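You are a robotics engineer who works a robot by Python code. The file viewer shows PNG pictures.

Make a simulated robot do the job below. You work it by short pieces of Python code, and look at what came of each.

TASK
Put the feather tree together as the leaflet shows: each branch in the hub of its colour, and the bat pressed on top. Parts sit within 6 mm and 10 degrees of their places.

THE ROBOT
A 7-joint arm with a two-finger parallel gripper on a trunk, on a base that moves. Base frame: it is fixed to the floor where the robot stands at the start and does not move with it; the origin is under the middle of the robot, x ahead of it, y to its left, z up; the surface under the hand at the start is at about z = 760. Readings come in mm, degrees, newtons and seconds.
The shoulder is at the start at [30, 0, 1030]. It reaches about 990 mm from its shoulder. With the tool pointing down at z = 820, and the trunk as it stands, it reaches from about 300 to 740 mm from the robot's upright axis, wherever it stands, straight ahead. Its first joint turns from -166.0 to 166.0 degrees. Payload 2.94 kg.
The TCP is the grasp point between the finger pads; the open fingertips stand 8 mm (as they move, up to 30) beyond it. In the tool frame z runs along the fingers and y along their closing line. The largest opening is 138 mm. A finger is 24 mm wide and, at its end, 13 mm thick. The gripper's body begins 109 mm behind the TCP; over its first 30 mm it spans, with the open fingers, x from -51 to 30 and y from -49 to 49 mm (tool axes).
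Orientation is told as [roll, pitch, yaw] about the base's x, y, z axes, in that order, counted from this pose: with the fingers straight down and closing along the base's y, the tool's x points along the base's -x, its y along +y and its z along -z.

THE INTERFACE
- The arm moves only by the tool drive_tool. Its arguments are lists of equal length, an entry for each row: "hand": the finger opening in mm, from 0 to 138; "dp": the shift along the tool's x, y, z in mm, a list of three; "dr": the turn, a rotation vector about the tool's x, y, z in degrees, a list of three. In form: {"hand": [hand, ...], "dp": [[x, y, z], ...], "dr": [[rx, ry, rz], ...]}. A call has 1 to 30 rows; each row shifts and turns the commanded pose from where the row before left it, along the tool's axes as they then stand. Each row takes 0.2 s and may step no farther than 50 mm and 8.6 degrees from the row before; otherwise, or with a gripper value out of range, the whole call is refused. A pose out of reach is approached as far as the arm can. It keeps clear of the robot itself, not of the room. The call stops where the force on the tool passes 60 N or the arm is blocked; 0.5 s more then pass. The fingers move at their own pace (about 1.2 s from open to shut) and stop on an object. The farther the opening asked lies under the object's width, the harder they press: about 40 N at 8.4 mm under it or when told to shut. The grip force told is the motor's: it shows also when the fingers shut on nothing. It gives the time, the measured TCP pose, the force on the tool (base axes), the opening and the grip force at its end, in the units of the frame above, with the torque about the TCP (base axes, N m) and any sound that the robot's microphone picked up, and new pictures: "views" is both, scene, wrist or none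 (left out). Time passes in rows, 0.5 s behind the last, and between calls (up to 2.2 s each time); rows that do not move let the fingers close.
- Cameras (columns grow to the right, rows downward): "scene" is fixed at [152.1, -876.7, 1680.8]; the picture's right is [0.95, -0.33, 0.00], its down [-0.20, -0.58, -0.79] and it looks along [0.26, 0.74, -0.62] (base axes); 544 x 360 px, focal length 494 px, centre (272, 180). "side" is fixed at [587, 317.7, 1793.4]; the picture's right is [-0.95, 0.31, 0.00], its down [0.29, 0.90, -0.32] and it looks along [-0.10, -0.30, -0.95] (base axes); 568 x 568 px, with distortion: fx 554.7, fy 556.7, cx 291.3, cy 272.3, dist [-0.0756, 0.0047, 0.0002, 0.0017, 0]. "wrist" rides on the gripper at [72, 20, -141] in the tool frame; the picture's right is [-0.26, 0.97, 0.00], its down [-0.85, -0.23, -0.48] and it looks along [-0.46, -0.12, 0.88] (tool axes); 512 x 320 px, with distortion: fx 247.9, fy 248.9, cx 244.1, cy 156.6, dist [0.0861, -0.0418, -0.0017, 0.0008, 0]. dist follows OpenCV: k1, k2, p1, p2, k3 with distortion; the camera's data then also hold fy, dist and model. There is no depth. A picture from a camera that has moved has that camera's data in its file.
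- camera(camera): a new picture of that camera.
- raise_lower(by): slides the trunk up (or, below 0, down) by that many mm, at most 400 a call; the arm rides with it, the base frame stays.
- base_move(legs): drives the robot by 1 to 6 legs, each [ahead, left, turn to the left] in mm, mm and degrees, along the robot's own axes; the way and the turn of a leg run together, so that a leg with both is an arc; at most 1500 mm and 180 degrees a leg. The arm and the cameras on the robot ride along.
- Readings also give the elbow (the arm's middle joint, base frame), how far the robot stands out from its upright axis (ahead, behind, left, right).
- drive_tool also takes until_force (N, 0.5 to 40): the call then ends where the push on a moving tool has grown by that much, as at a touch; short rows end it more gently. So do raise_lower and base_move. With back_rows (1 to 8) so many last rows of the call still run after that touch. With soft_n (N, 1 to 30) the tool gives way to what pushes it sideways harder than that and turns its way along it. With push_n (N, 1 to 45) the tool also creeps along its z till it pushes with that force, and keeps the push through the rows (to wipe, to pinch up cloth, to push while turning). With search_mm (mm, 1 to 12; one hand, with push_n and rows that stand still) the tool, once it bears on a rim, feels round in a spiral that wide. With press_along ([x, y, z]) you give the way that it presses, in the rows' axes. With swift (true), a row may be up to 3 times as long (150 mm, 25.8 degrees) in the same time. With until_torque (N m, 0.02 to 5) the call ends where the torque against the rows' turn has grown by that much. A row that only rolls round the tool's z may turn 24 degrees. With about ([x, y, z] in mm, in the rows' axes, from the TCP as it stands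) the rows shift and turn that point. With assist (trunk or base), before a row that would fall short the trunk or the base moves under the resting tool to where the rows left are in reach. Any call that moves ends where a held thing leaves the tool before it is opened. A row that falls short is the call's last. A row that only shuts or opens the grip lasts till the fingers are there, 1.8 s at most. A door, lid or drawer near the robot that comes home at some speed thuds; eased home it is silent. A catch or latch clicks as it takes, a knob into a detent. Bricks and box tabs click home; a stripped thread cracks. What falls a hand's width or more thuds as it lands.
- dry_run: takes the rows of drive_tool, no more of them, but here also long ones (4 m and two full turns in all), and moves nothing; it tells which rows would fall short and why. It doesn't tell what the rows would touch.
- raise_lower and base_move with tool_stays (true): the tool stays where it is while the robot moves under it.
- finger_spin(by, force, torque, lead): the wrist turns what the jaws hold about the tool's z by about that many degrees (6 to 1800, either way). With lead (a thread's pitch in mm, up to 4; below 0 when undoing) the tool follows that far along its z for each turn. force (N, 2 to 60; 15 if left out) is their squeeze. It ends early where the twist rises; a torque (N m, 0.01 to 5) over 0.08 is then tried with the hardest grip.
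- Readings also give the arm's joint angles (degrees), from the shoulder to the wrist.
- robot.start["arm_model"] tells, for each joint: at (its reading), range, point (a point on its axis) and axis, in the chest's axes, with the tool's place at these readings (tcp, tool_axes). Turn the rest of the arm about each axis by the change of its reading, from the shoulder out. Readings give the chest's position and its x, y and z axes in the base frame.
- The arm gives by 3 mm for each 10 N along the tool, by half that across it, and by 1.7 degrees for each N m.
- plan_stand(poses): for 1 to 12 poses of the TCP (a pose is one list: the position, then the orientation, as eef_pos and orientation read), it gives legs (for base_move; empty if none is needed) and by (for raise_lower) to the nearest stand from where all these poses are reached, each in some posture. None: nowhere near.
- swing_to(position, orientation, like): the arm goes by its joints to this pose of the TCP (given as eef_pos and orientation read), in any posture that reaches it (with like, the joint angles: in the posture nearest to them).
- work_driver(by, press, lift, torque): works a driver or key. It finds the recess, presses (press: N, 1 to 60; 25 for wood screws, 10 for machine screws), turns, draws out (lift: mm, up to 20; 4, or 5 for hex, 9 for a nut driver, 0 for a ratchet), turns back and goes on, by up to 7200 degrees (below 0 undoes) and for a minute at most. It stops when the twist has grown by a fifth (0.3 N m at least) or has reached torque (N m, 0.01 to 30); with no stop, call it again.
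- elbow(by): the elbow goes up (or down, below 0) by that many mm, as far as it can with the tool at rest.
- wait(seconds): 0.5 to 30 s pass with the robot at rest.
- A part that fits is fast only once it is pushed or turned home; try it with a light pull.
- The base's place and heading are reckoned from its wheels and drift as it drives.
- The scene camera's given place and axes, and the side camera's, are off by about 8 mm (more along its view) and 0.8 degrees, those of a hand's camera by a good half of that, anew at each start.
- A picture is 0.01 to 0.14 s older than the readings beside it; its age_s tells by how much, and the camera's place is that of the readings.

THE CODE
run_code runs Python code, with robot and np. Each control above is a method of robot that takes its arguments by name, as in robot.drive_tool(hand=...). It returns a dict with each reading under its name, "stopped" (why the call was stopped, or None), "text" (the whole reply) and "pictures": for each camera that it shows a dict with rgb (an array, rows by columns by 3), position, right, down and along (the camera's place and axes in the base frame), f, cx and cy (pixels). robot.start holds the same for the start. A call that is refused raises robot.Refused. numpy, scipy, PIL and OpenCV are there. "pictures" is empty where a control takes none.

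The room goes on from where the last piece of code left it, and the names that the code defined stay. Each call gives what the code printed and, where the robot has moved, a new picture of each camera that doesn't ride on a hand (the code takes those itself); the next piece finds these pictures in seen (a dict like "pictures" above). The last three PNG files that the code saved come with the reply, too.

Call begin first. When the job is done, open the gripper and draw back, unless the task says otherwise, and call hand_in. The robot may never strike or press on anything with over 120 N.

Request:
begin()

```text
The code runs in /workdir/runs/start0.
time: 0.0
eef_pos: [371.9, 221.9, 1115.4]
orientation: [-0.1, 0.0, 0.1]
contact_force: [-0.4, 0.2, 0.0]
wrist_torque: [0.0, -0.03, -0.02]
opening: 138.2
gripper_force: 0.2
joint angles: [-11.2, 3.7, 23.1, 92.2, -1.4, 84.5, 34.3]
elbow: [79.6, 25.4, 1385.0]
trunk travel left (down, up): [-250.0, 204.0]
robot x, y, heading: [-3.7, -2.1, 0.4]
stands out: [423.0, 283.0, 314.0, 283.0]
chest position: [-0.3, -0.3, 1028.7]
chest axes: [[1.0, 0.0, 0.0], [0.0, 1.0, 0.0], [0.0, 0.0, 1.0]]
at 0 s; pictures: scene, side
```

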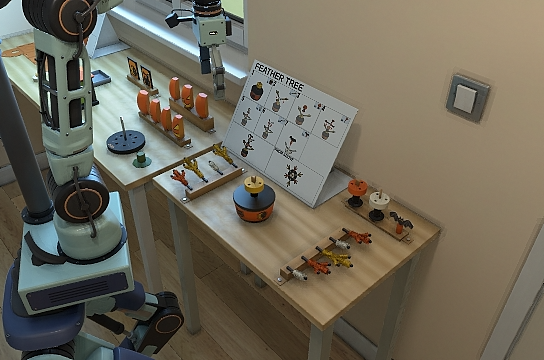

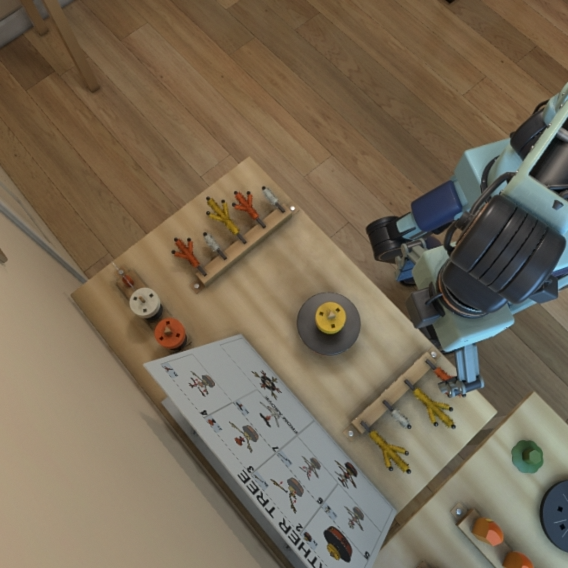

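```python
import numpy as np, cv2
from PIL import Image
print(robot.start.keys())
for k,v in robot.start.items():
    if k not in('pictures',): print(k, v)
for k,v in robot.start['pictures'].items():
    print(k,{a:b for a,b in v.items() if a!='rgb'})
def save(rgb,name,s=2,box=None):
    im=Image.fromarray(np.asarray(rgb).astype(np.uint8))
    if box: im=im.crop(box)
    im=im.resize((int(im.width*s),int(im.height*s)),Image.LANCZOS)
    im.save(name)
save(robot.start['pictures']['scene']['rgb'],'a.png',4,(130,40,450,340))
save(robot.start['pictures']['side']['rgb'],'b.png',3,(60,140,500,568))
r=robot.camera(camera='wrist')
print(r.keys())
save(r['pictures']['wrist']['rgb'],'c.png',2)
print({a:b for a,b in r['pictures']['wrist'].items() if a!='rgb'})
```

```text
dict_keys(['stopped', 'text', 'time', 'eef_pos', 'orientation', 'contact_force', 'wrist_torque', 'opening', 'gripper_force', 'joint angles', 'elbow', 'trunk travel left (down, up)', 'robot x, y, heading', 'stands out', 'chest position', 'chest axes', 'pictures', 'arm_model'])
stopped None
text time: 0.0
eef_pos: [371.9, 221.9, 1115.4]
orientation: [-0.1, 0.0, 0.1]
contact_force: [-0.4, 0.2, 0.0]
wrist_torque: [0.0, -0.03, -0.02]
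opening: 138.2
gripper_force: 0.2
joint angles: [-11.2, 3.7, 23.1, 92.2, -1.4, 84.5, 34.3]
elbow: [79.6, 25.4, 1385.0]
trunk travel left (down, up): [-250.0, 204.0]
robot x, y, heading: [-3.7, -2.1, 0.4]
stands out: [423.0, 283.0, 314.0, 283.0]
chest position: [-0.3, -0.3, 1028.7]
chest axes: [[1.0, 0.0, 0.0], [0.0, 1.0, 0.0], [0.0, 0.0, 1.0]]
time 0.0
eef_pos [371.9, 221.9, 1115.4]
orientation [-0.1, 0.0, 0.1]
contact_force [-0.4, 0.2, 0.0]
wrist_torque [0.0, -0.03, -0.02]
opening 138.2
gripper_force 0.2
joint angles [-11.2, 3.7, 23.1, 92.2, -1.4, 84.5, 34.3]
elbow [79.6, 25.4, 1385.0]
trunk travel left (down, up) [-250.0, 204.0]
robot x, y, heading [-3.7, -2.1, 0.4]
stands out [423.0, 283.0, 314.0, 283.0]
chest position [-0.3, -0.3, 1028.7]
chest axes [[1.0, 0.0, 0.0], [0.0, 1.0, 0.0], [0.0, 0.0, 1.0]]
arm_model {'at': [-11.2, 3.66, 23.05, 92.15, -1.44, 84.48, 34.35], 'range': [[-164.0, 164.0], [-84.0, 118.0], [-147.0, 147.0], [2.0, 147.0], [-164.0, 164.0], [-115.0, 115.0], [-172.0, 172.0]], 'point': [[30.0, 0.0, -140.0], [30.0, 0.0, 0.0], [36.8, 1.3, 107.8], [80.7, 23.7, 357.3], [176.0, 87.7, 380.5], [371.6, 221.4, 357.6], [371.6, 221.4, 287.6]], 'axis': [[0.0, 0.0, -1.0], [-0.1942, 0.981, 0.0], [0.0625, 0.0124, 0.998], [-0.562, 0.8267, 0.025], [0.8218, 0.5616, -0.0962], [-0.5642, 0.8256, 0.0], [0.0001, 0.0, -1.0]], 'slides': [False, False, False, False, False, False, False], 'tcp': [371.6, 221.4, 85.6], 'tool_axes': [[-1.0, 0.0, -0.0001], [0.0, 1.0, 0.0], [0.0001, 0.0, -1.0]]}
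scene {'position': array([ 152.1, -876.7, 1680.8]), 'right': array([ 0.9456, -0.3255,  0.    ]), 'down': array([-0.2006, -0.5827, -0.7876]), 'along': array([ 0.2563,  0.7447, -0.6162]), 'f': 494.5, 'cx': 272.0, 'cy': 180.0, 'age_s': 0.041}
wrist {'position': array([ 299.2,  238.9, 1257.6]), 'right': array([2.637e-01, 9.646e-01, 4.000e-04]), 'down': array([ 0.8484, -0.2322,  0.4757]), 'along': array([ 0.459 , -0.125 , -0.8796]), 'f': 247.9, 'cx': 244.1, 'cy': 156.6, 'fy': 248.9, 'dist': array([ 0.0861, -0.0418, -0.0017,  0.0008,  0.    ]), 'model': 'radial', 'age_s': 0.031}
side {'position': array([ 587. ,  317.7, 1793.4]), 'right': array([-0.9506,  0.3104,  0.    ]), 'down': array([ 0.294 ,  0.9003, -0.3208]), 'along': array([-0.0996, -0.305 , -0.9471]), 'f': 554.7, 'cx': 291.3, 'cy': 272.3, 'fy': 556.7, 'dist': array([-0.0756,  0.0047,  0.0002,  0.0017,  0.    ]), 'model': 'radial', 'age_s': 0.044}
dict_keys(['stopped', 'text', 'taken', 'pictures'])
{'position': array([ 299.2,  238.9, 1257.6]), 'right': array([2.637e-01, 9.646e-01, 4.000e-04]), 'down': array([ 0.8484, -0.2322,  0.4757]), 'along': array([ 0.459 , -0.125 , -0.8796]), 'f': 247.9, 'cx': 244.1, 'cy': 156.6, 'fy': 248.9, 'dist': array([ 0.0861, -0.0418, -0.0017,  0.0008,  0.    ]), 'model': 'radial', 'age_s': 0.031}
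at 0 s; pictures: a.png, b.png, c.png
```

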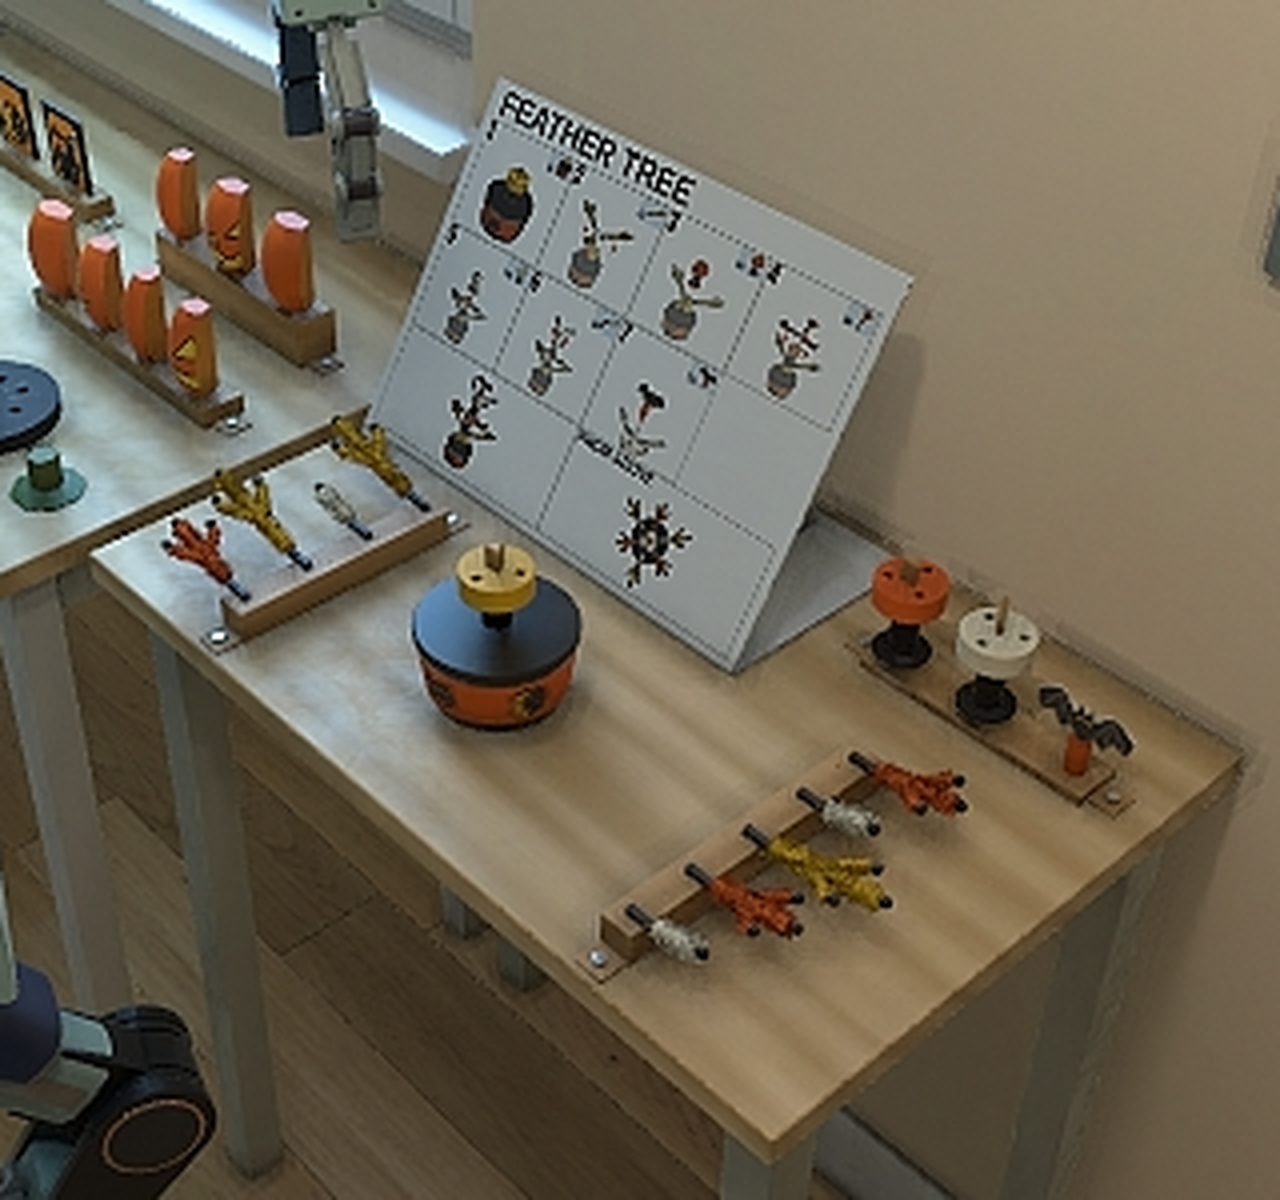

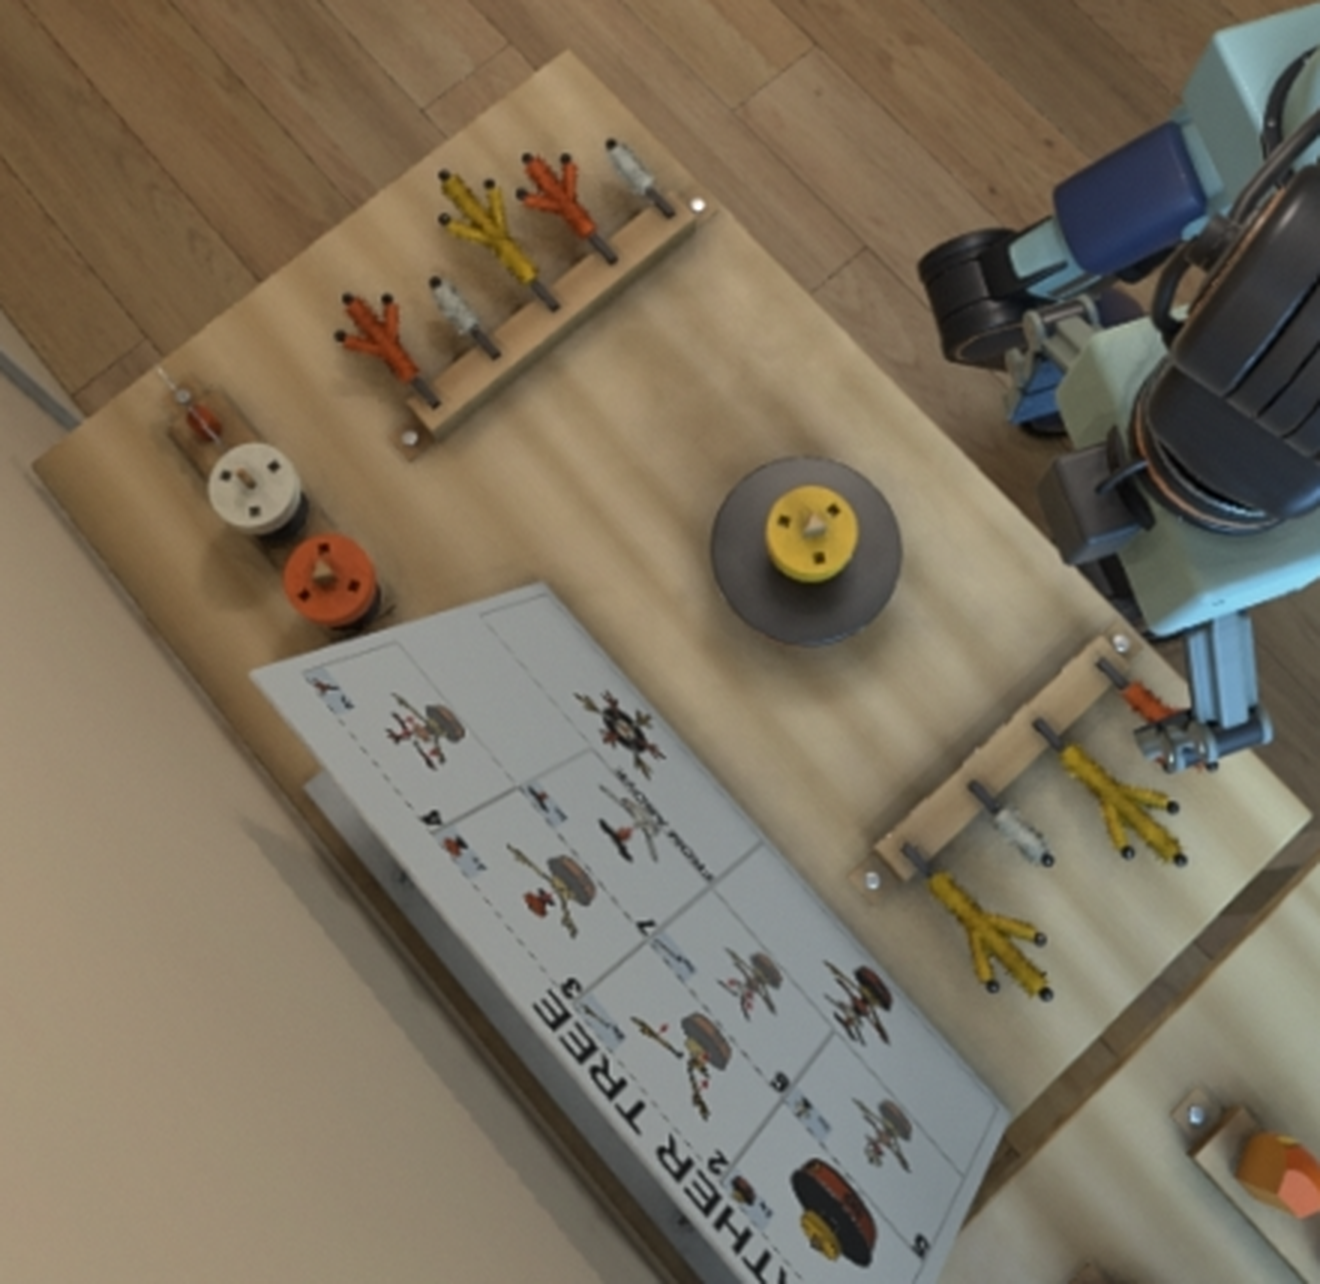

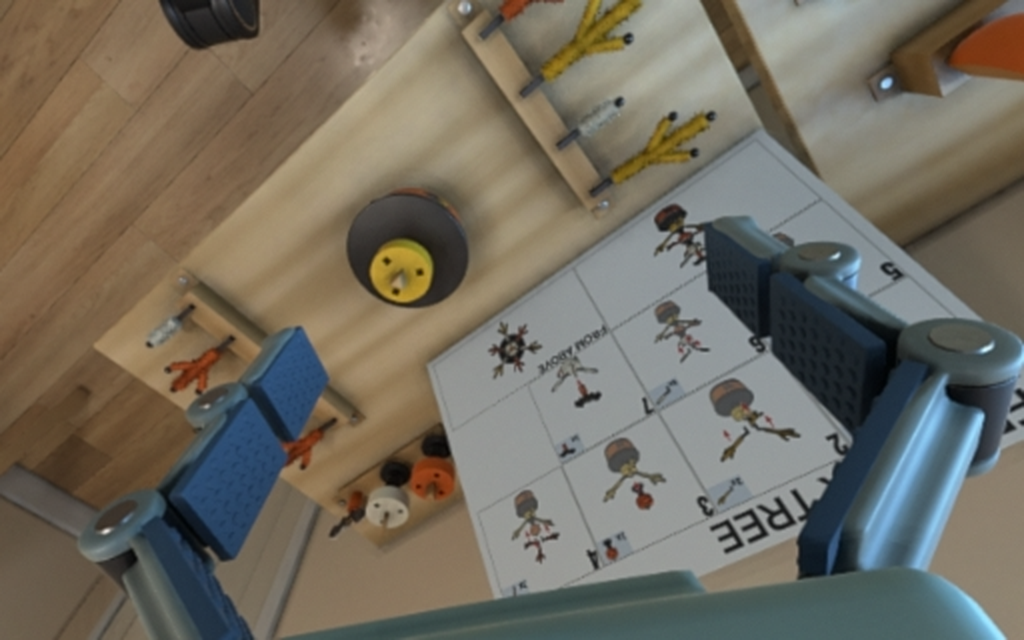

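```python
from scipy.spatial.transform import Rotation as Rot
np.set_printoptions(precision=2,suppress=True,linewidth=160)
R0=np.diag([-1.,1,-1])
def ori2R(o): return Rot.from_euler('xyz',o,degrees=True).as_matrix()@R0
def R2ori(R): return Rot.from_matrix(R@R0.T).as_euler('xyz',degrees=True)
def Kd(c):
    K=np.array([[c['f'],0,c['cx']],[0,c.get('fy',c['f']),c['cy']],[0,0,1.]])
    return K,np.array(c.get('dist',np.zeros(5)),float)
def camR(c):
    M=np.array([c['right'],c['down'],c['along']]).T
    u,s,vt=np.linalg.svd(M); return u@vt
def ray(c,uv):
    K,d=Kd(c)
    p=cv2.undistortPointsIter(np.array([[uv]],float),K,d,None,None,(3,50,1e-9))[0,0]
    v=camR(c)@np.array([p[0],p[1],1.]); return np.array(c['position'],float),v/np.linalg.norm(v)
def proj(c,P):
    K,d=Kd(c); P=np.atleast_2d(np.array(P,float))
    Q=(P-np.array(c['position']))@camR(c)
    return cv2.projectPoints(Q,np.zeros(3),np.zeros(3),K,d)[0][:,0]
def onz(c,uv,z):
    o,v=ray(c,uv); return o+v*(z-o[2])/v[2]
def tri(obs):
    A=np.zeros((3,3));b=np.zeros(3)
    for c,uv in obs:
        o,v=ray(c,uv); M=np.eye(3)-np.outer(v,v); A+=M;b+=M@o
    P=np.linalg.solve(A,b)
    return P,[np.round(proj(c,P)[0]-np.array(uv),1).tolist() for c,uv in obs]
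S0=robot.start['pictures']; W0=r['pictures']['wrist']
sc=lambda x,y:(130+x/4,40+y/4)
sd=lambda x,y:(60+x/3,140+y/3)
wr=lambda x,y:(x/2,y/2)
pts={'peg':[sc(494,548),sd(815,518),wr(397,288)],
'screwL near':[sc(217,637),sd(1121,643),wr(465,8)],
'screwL far':[sc(453,519),sd(872,881),wr(603,207)],
'screwR near':[sc(598,958),sd(698,205),wr(184,279)],
'leaf br':[sc(733,672),sd(541,583),wr(428,364)],
'leaf bl':[sc(368,420),sd(1009,1112),wr(759,129)],
'table nearR':[sc(772,1140),sd(568,51),wr(95,346)],
'orange peg':[sc(909,560),sd(321,565),wr(432,490)],
'white peg':[sc(1004,597),sd(243,471),wr(386,518)],
}
for k,v in pts.items():
    print(k,*tri(list(zip([S0['scene'],S0['side'],W0],v))))
for k,v in {'leaf tr':[sc(913,277),sd(251,672)],'table farR':[sc(1243,760),sd(33,466)],'table nearL':[sc(90,553),sd(1311,817)]}.items():
    print(k,*tri(list(zip([S0['scene'],S0['side']],v))))
```

```text
peg [447.51 116.7  882.93] [[1.9, -0.7], [1.2, 1.3], [-1.9, -2.0]]
screwL near [271.91 225.1  764.71] [[2.1, 0.1], [2.1, 0.4], [-0.8, -1.5]]
screwL far [469.94 310.85 762.31] [[1.0, -0.2], [1.4, 0.7], [-0.8, -0.4]]
screwR near [ 430.57 -139.4   761.22] [[2.2, -0.0], [2.0, 1.9], [-2.2, -0.3]]
leaf br [606.49  76.74 759.86] [[1.1, -0.1], [1.8, 1.6], [-1.2, 0.2]]
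leaf bl [438.49 457.62 766.4 ] [[0.4, 0.2], [1.8, 0.4], [-0.5, 1.0]]
table nearR [ 480.83 -286.39  753.81] [[2.6, -0.4], [1.4, 1.7], [-2.2, -0.8]]
orange peg [721.94  51.48 847.81] [[1.4, 0.3], [3.5, 3.4], [-2.0, 1.7]]
white peg [752.83 -15.16 853.04] [[-0.1, 1.9], [3.0, 4.1], [-1.9, 4.1]]
leaf tr [ 743.41  133.97 1021.04] [[0.6, -0.1], [1.1, 0.1]]
table farR [ 904.89 -107.01  748.81] [[1.4, -0.4], [2.0, 0.3]]
table nearL [198.77 360.52 758.92] [[1.4, 0.4], [2.4, -0.1]]
at 0 s; pictures: none, as the robot has not moved
```

```python
import time, pickle
ST={'r':robot.start,'hand':138.}
def upd(r):
    if 'eef_pos' in r: ST['r']=r
    return r
def pose():
    r=ST['r']; return np.array(r['eef_pos'],float),ori2R(r['orientation'])
def brief(r=None):
    r=r or ST['r']
    print('t',r['time'],'pos',r['eef_pos'],'ori',r['orientation'],'F',r['contact_force'],'T',r['wrist_torque'],'open',r['opening'],r['gripper_force'],'q',r['joint angles'],'stop',r['stopped'], 'sound' in r and r['sound'] or '')
def rows_to(p0,Ra,p1,Rb,step=40,astep=8,nmin=1):
    rv=Rot.from_matrix(Ra.T@Rb).as_rotvec()
    n=int(max(nmin,np.ceil(np.linalg.norm(p1-p0)/step),np.ceil(np.degrees(np.linalg.norm(rv))/astep)))
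    dp=[];dr=[];R=Ra.copy()
    for i in range(n):
        dp.append((R.T@((p1-p0)/n)).tolist()); dr.append(np.degrees(rv/n).tolist())
        R=R@Rot.from_rotvec(rv/n).as_matrix()
    return dp,dr
def goto(p,R=None,hand=None,step=35,astep=7,quiet=False,**kw):
    p0,Ra=pose(); R=Ra if R is None else R
    if hand is not None: ST['hand']=float(hand)
    dp,dr=rows_to(p0,Ra,np.array(p,float),R,step,astep)
    for i in range(0,len(dp),30):
        r=upd(robot.drive_tool(hand=[ST['hand']]*len(dp[i:i+30]),dp=dp[i:i+30],dr=dr[i:i+30],**kw))
        if r['stopped']: break
    if not quiet or r['stopped']: brief(r)
    return r
def dry(p,R=None,frm=None):
    p0,Ra=frm or pose(); R=Ra if R is None else R
    dp,dr=rows_to(p0,Ra,np.array(p,float),R,100,20)
    r=robot.dry_run(hand=[ST['hand']]*len(dp),dp=dp,dr=dr); print(r['text']); return r
TH=np.radians(23.6)
U=np.array([np.cos(TH),np.sin(TH),0]);V=np.array([-np.sin(TH),np.cos(TH),0]);Z=np.array([0,0,1.])
# wrist camera in tool frame (nominal)
p_,R_=pose()
CT=R_.T@(W0['position']-p_); CR=R_.T@camR(W0)
print(CT,CR)
def campose(target,along,downhint,dist):
    a=np.array(along,float);a/=np.linalg.norm(a)
    d=np.array(downhint,float);d=d-a*(d@a);d/=np.linalg.norm(d)
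    rr=np.cross(d,a)
    Rc=np.array([rr,d,a]).T
    R=Rc@CR.T
    return np.array(target)-a*dist-R@CT,R
SH={}
def shot(name,s=2,rot=False):
    c=robot.camera(camera='wrist')['pictures']['wrist']
    c['tcp'],c['R']=pose(); SH[name]=c
    save(c['rgb'][::-1,::-1] if rot else c['rgb'],name+'.png',s); return c
Lbr=np.array([606.5,76.7,760]);Lbl=np.array([438.5,457.6,762]);Ltr=np.array([743.4,134,1021.])
Lx=(Lbr-Lbl)/np.linalg.norm(Lbr-Lbl);Ly=(Ltr-Lbr);Ly-=Lx*(Ly@Lx);Ly/=np.linalg.norm(Ly);Ln=np.cross(Lx,Ly)
print(Lx,Ly,Ln)
p,R=campose(Lbl+Lx*210+Ly*160,-Ln-0.25*Z,Z,290)
print(p,R2ori(R)); dry(p,R)
```

```text
[  72.67   16.88 -142.23] [[-0.27 -0.85 -0.46]
 [ 0.96 -0.23 -0.12]
 [-0.   -0.48  0.88]]
[ 0.4  -0.91 -0.  ] [0.45 0.2  0.87] [-0.79 -0.35  0.49]
[503.71 258.78 982.72] [ -5.95 -20.23  40.39]
every row is in reach
at 0 s; pictures: scene, side
```

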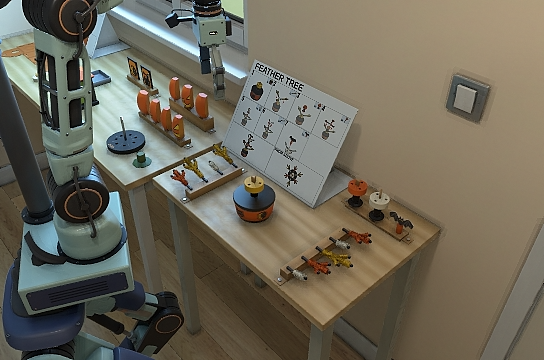

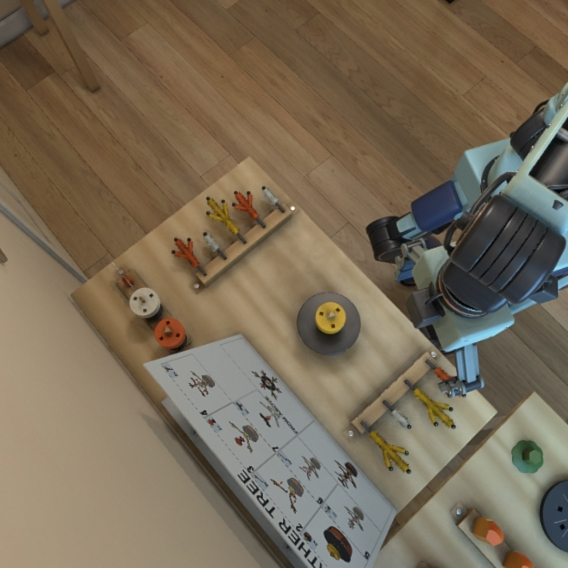

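```python
goto(p,R)
c=shot('l1',3,True)
print(pose()[1].T@(c['position']-pose()[0]))
```

```text
t 1.9 pos [502.7, 258.4, 983.6] ori [-5.6, -19.9, 40.2] F [-0.2, 0.7, -0.3] T [0.01, -0.01, -0.01] open 138.2 0.1 q [-9.0, 14.6, 24.2, 104.5, -12.9, 42.1, 0.3] stop None 
[  74.07   18.71 -141.3 ]
at 2 s; pictures: scene, side, l1.png
```

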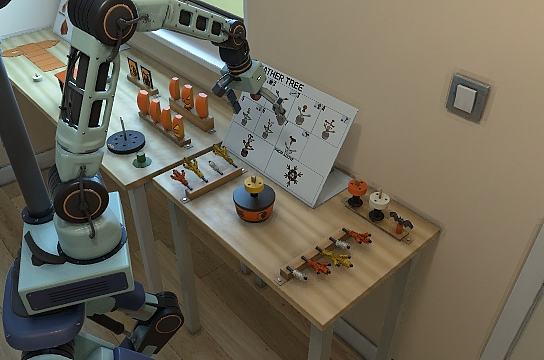

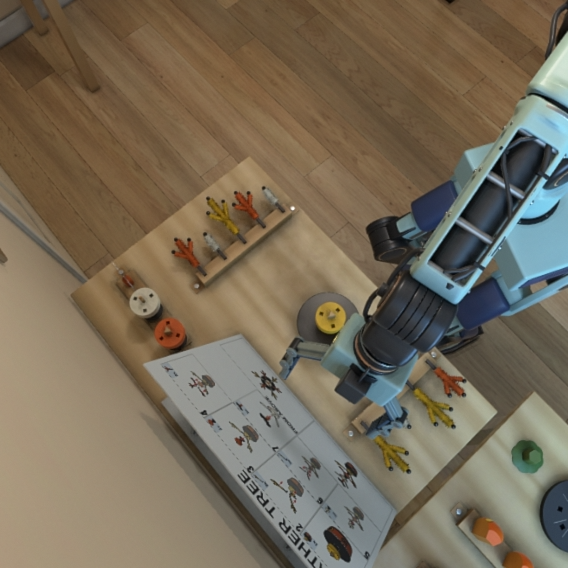

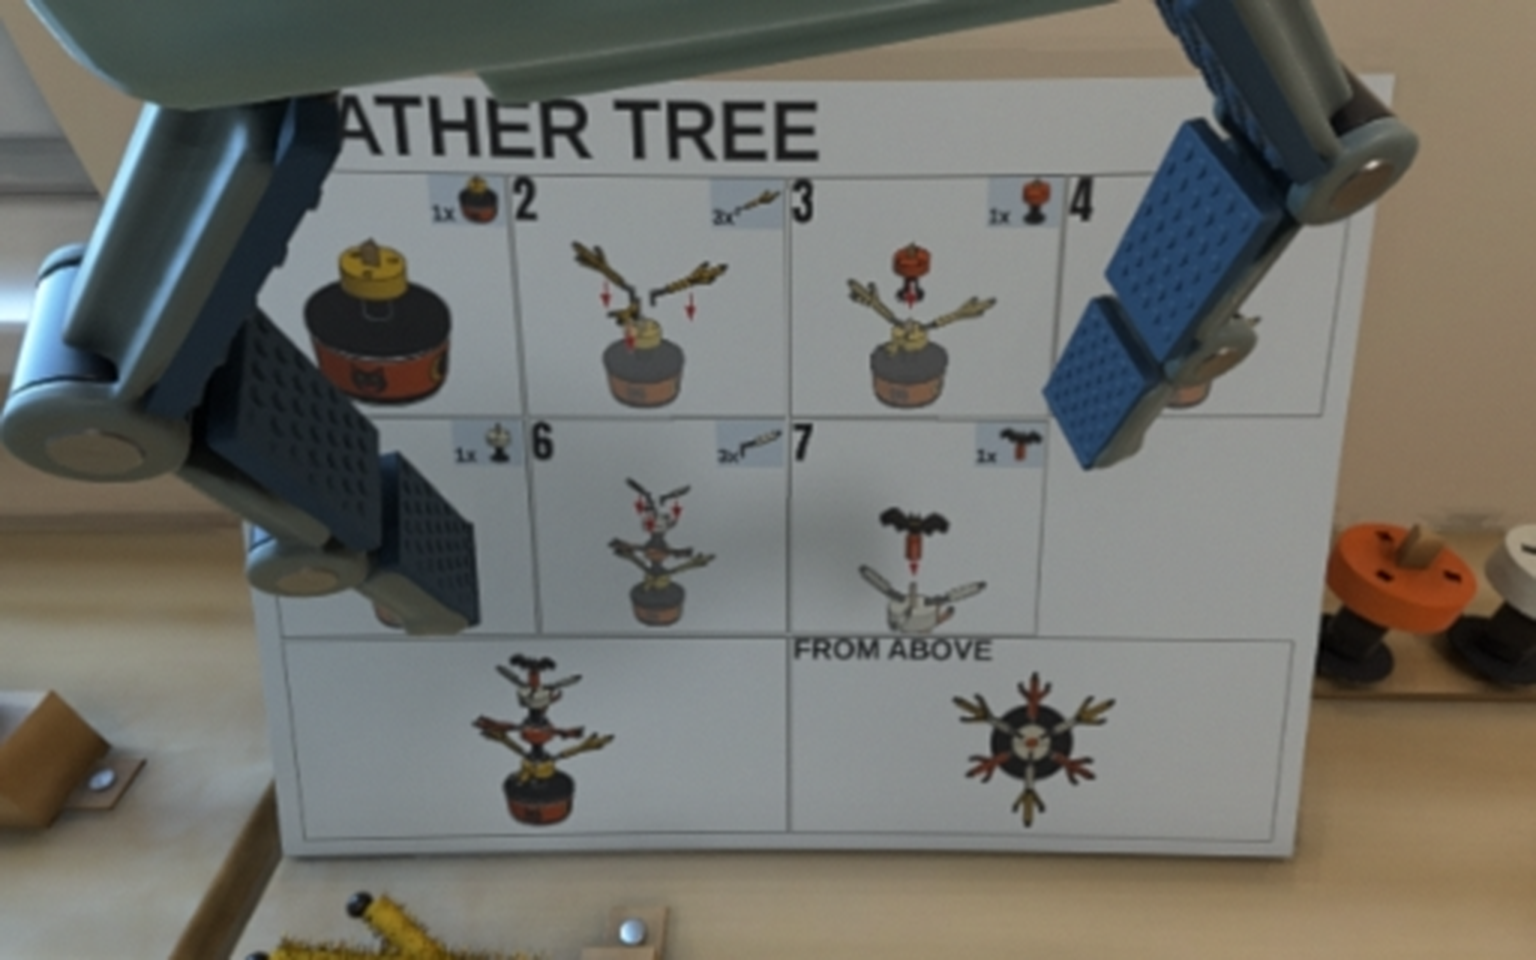

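```python
def tips(p,R,op=138): return [p+R@np.array([sx*12,sy*(op/2+13),10]) for sx in(-1,1) for sy in(-1,1)]
def leafview(name,x,y,dist=200,tilt=0.25,s=3):
    p,R=campose(Lbl+Lx*x+Ly*y,-Ln-tilt*Z,Z,dist)
    cl=min((t-Lbr)@Ln for t in tips(p,R))
    print(name,'clear',cl,'cam',p+R@CT,'tcp',p)
    assert cl>20
    goto(p,R,quiet=True); c=shot(name,s,True); return c
c=leafview('l2',300,210)
c=leafview('l3',110,165)
c=leafview('l4',300,60,tilt=0.7)
```

```text
l2 clear 10.359883198277556 cam [ 516.03  162.5  1073.18] tcp [625.21 213.97 967.22]
Traceback (most recent call last):
  File "code5", line 9, in <module>
    c=leafview('l2',300,210)
  File "code5", line 7, in leafview
    assert cl>20
           ^^^^^
AssertionError
at 2 s; pictures: none, as the robot has not moved
```

```python
c=leafview('l2',310,225,dist=220)
c=leafview('l3',110,175,dist=220)
c=leafview('l4',300,70,dist=230,tilt=0.45)
```

```text
l2 clear 29.995887803261805 cam [ 512.99  150.12 1099.18] tcp [622.16 201.59 993.22]
l3 clear 29.995887803261628 cam [ 409.59  323.33 1056.67] tcp [518.76 374.8  950.72]
l4 clear 35.89364376042583 cam [448.97 133.55 990.62] tcp [545.9  179.59 871.12]
at 7 s; pictures: scene, side, l2.png, l3.png, l4.png
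```

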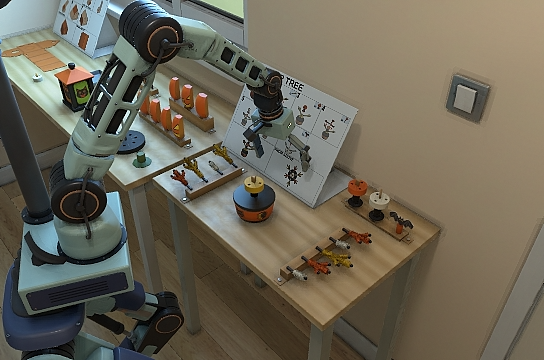

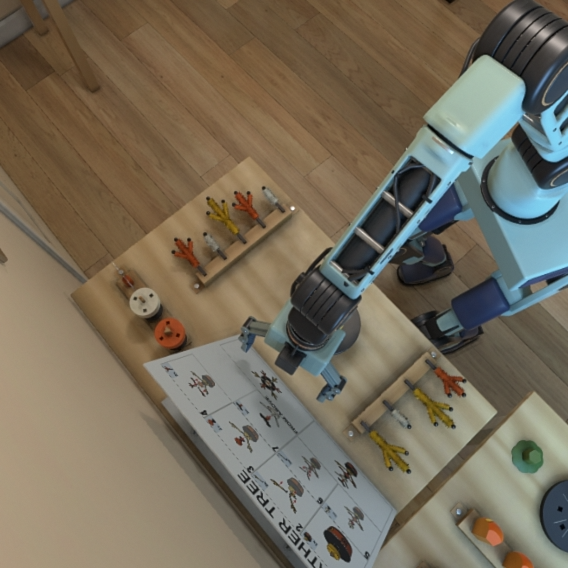

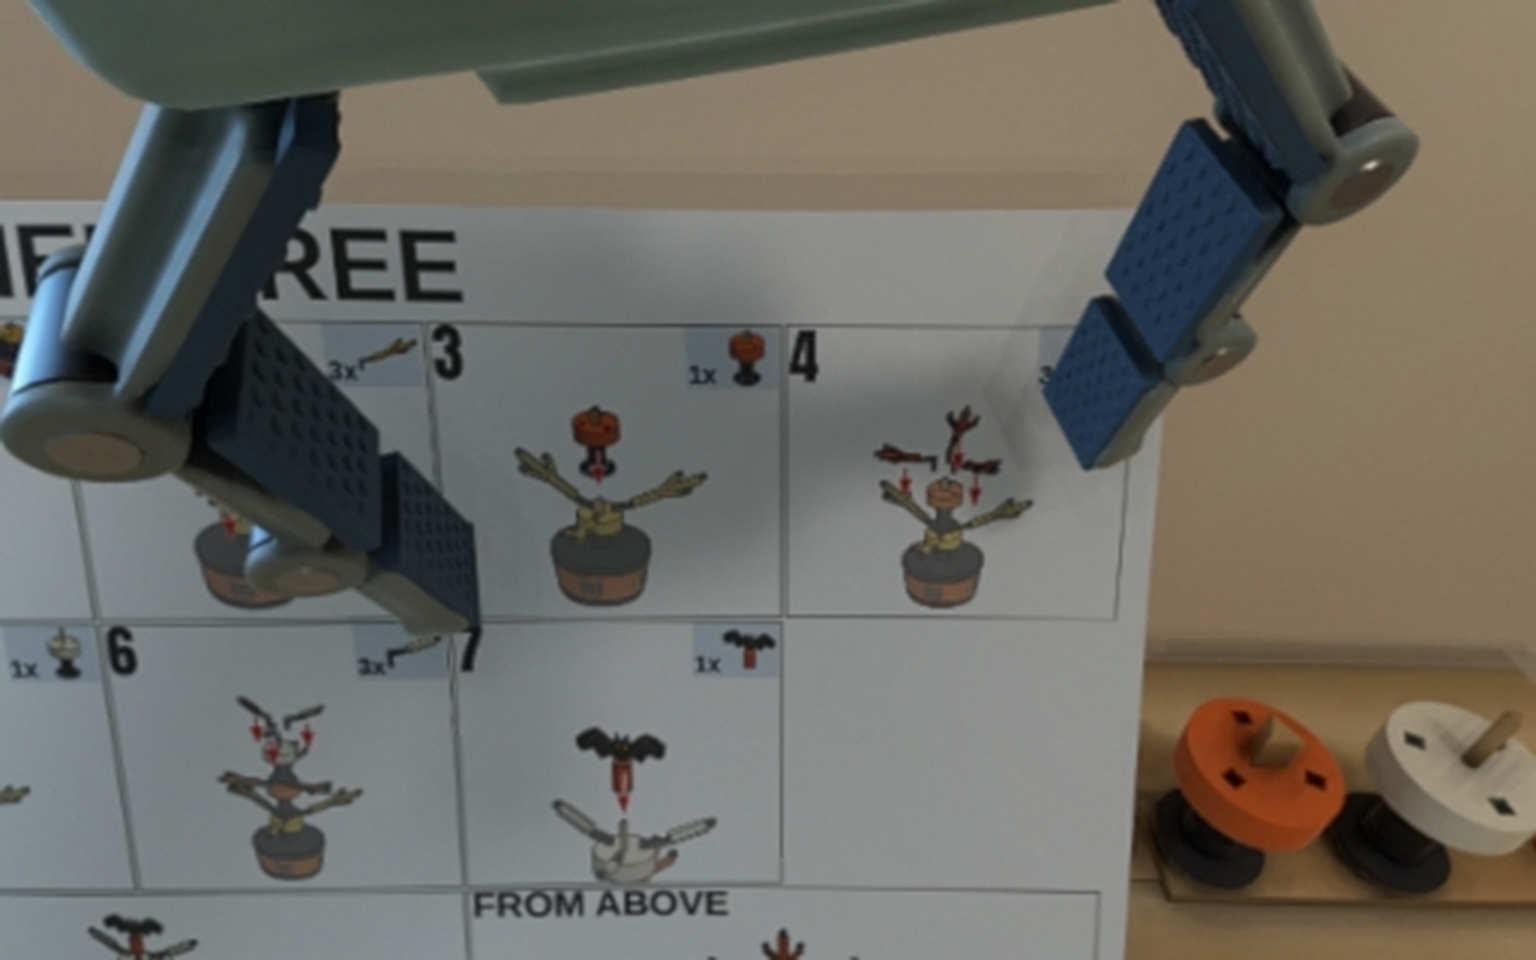

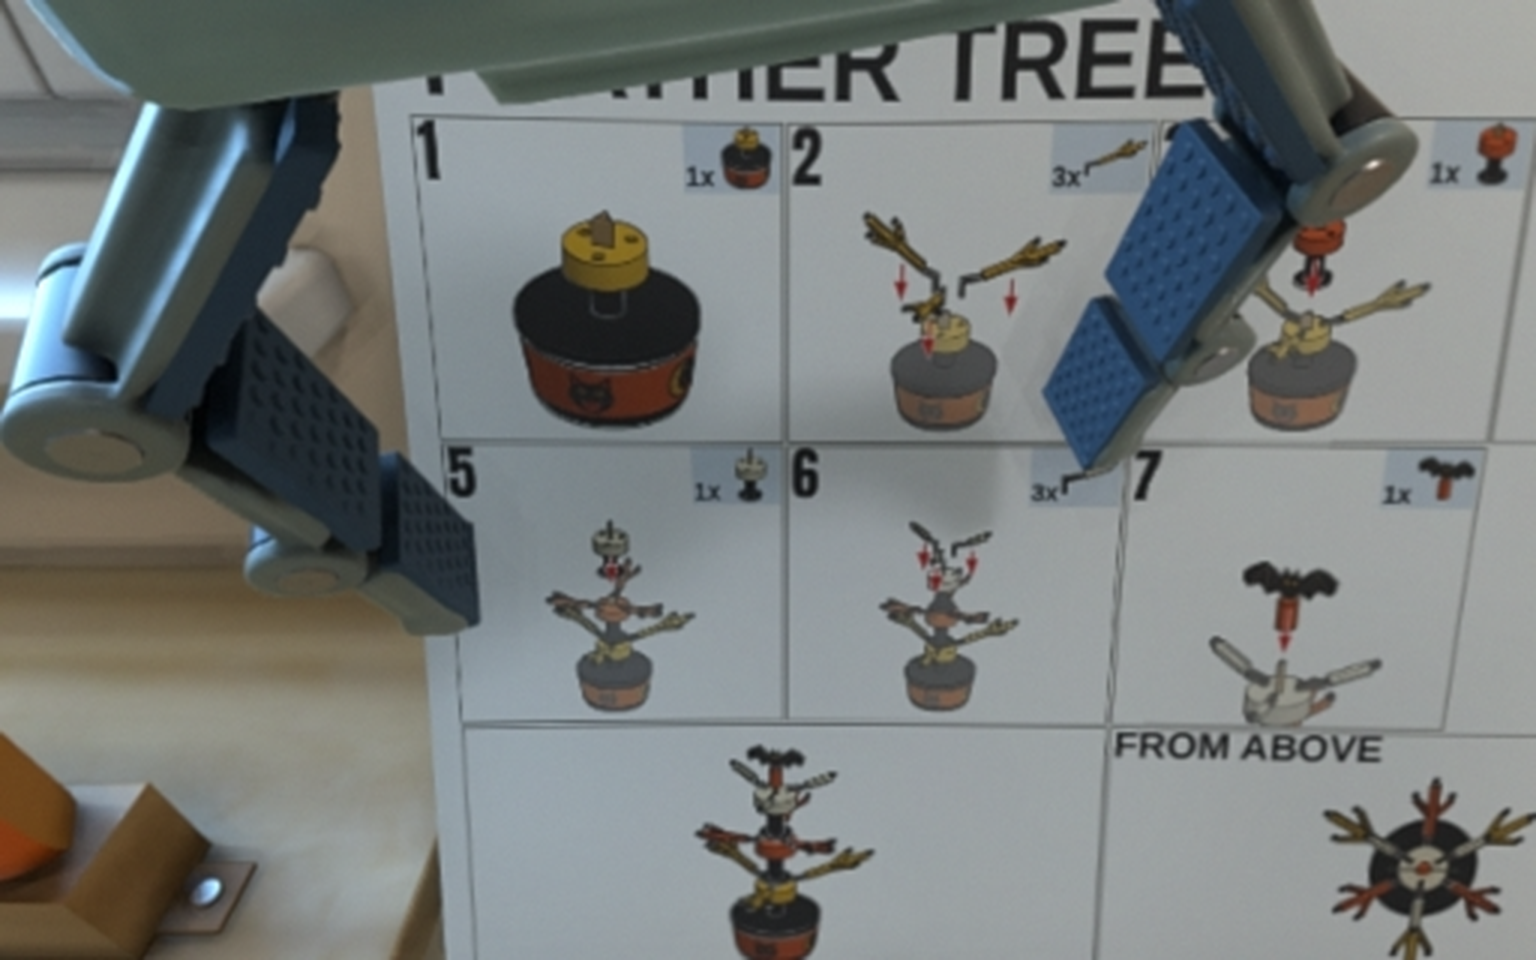

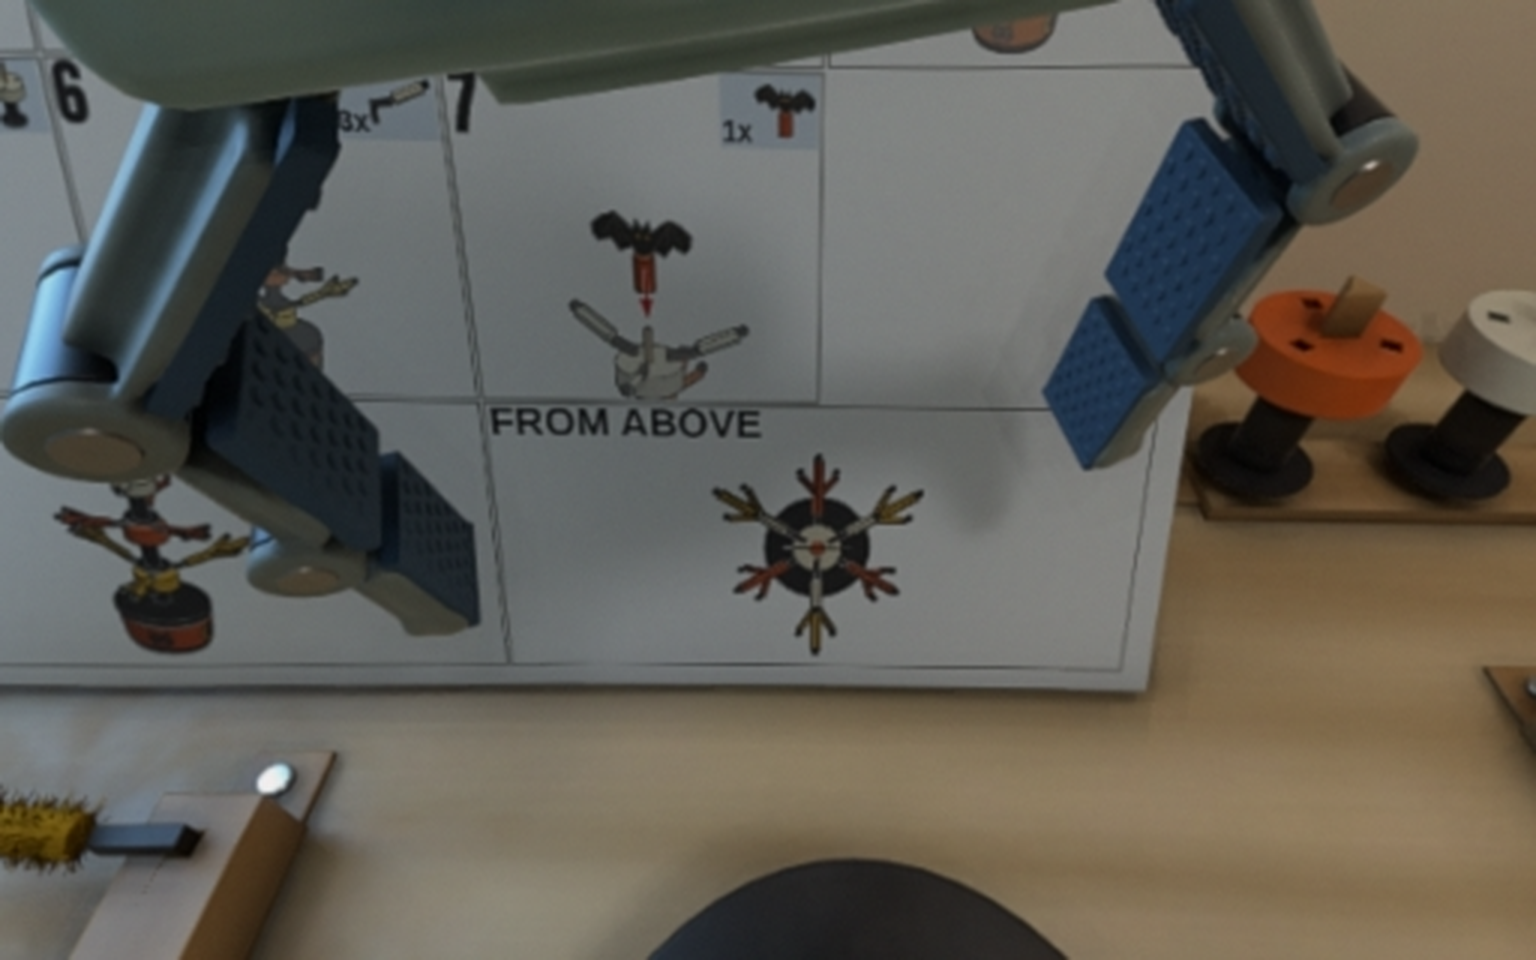

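```python
def Rdown(yaw): return ori2R([0,0,yaw])
p,R=pose()
goto(p+np.array([-30,-10,110]),quiet=True)
POT=np.array([447.5,116.7,0])
for i,yaw in enumerate([23.6,-40,90]):
    R=Rdown(yaw)
    tgt=POT+Z*860
    # put target near optical axis
    pp=tgt-R@(CT+CR[:,2]*235)
    print(pp)
    goto(pp,R); c=shot('p%d'%i,3)
for k,c in SH.items():
    print(k,c['R'].T@(c['position']-c['tcp']),np.degrees(Rot.from_matrix(c['R'].T@camR(c)@CR.T).as_rotvec()))
```

```text
[410.36 113.94 924.53]
t 9.2 pos [412.9, 116.6, 923.3] ori [0.2, 0.0, 23.4] F [-0.2, -0.7, 0.1] T [-0.02, 0.0, 0.02] open 138.2 0.1 q [1.4, 11.1, 20.1, 116.0, -4.5, 53.6, -2.5] stop None 
[428.51 148.74 924.53]
t 11.7 pos [428.4, 147.3, 926.2] ori [-0.2, -0.1, -39.7] F [0.2, 1.0, -0.6] T [0.04, -0.01, -0.04] open 138.2 0.1 q [-9.7, 14.0, 12.4, 111.4, -3.9, 55.2, 63.8] stop None 
[435.16  81.56 924.53]
t 15.9 pos [434.3, 80.0, 924.8] ori [-0.1, -0.1, 90.2] F [0.3, -0.8, -0.2] T [0.0, -0.01, 0.01] open 138.2 0.1 q [15.5, 13.7, 30.4, 113.8, -8.4, 54.5, -71.2] stop None 
l1 [  74.07   18.71 -141.3 ] [ 0.29 -0.11 -0.22]
l2 [  72.09   19.31 -142.39] [ 0.23  0.04 -0.17]
l3 [  74.53   20.76 -140.97] [ 0.29 -0.1  -0.31]
l4 [  72.8    19.22 -141.93] [ 0.13  0.   -0.23]
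p0 [  72.19   18.99 -143.53] [ 0.12 -0.03 -0.33]
p1 [  74.27   18.35 -141.29] [ 0.21 -0.03 -0.17]
p2 [  72.08   20.01 -141.66] [-0.04 -0.06 -0.28]
at 16 s; pictures: scene, side, p0.png, p1.png, p2.png
```

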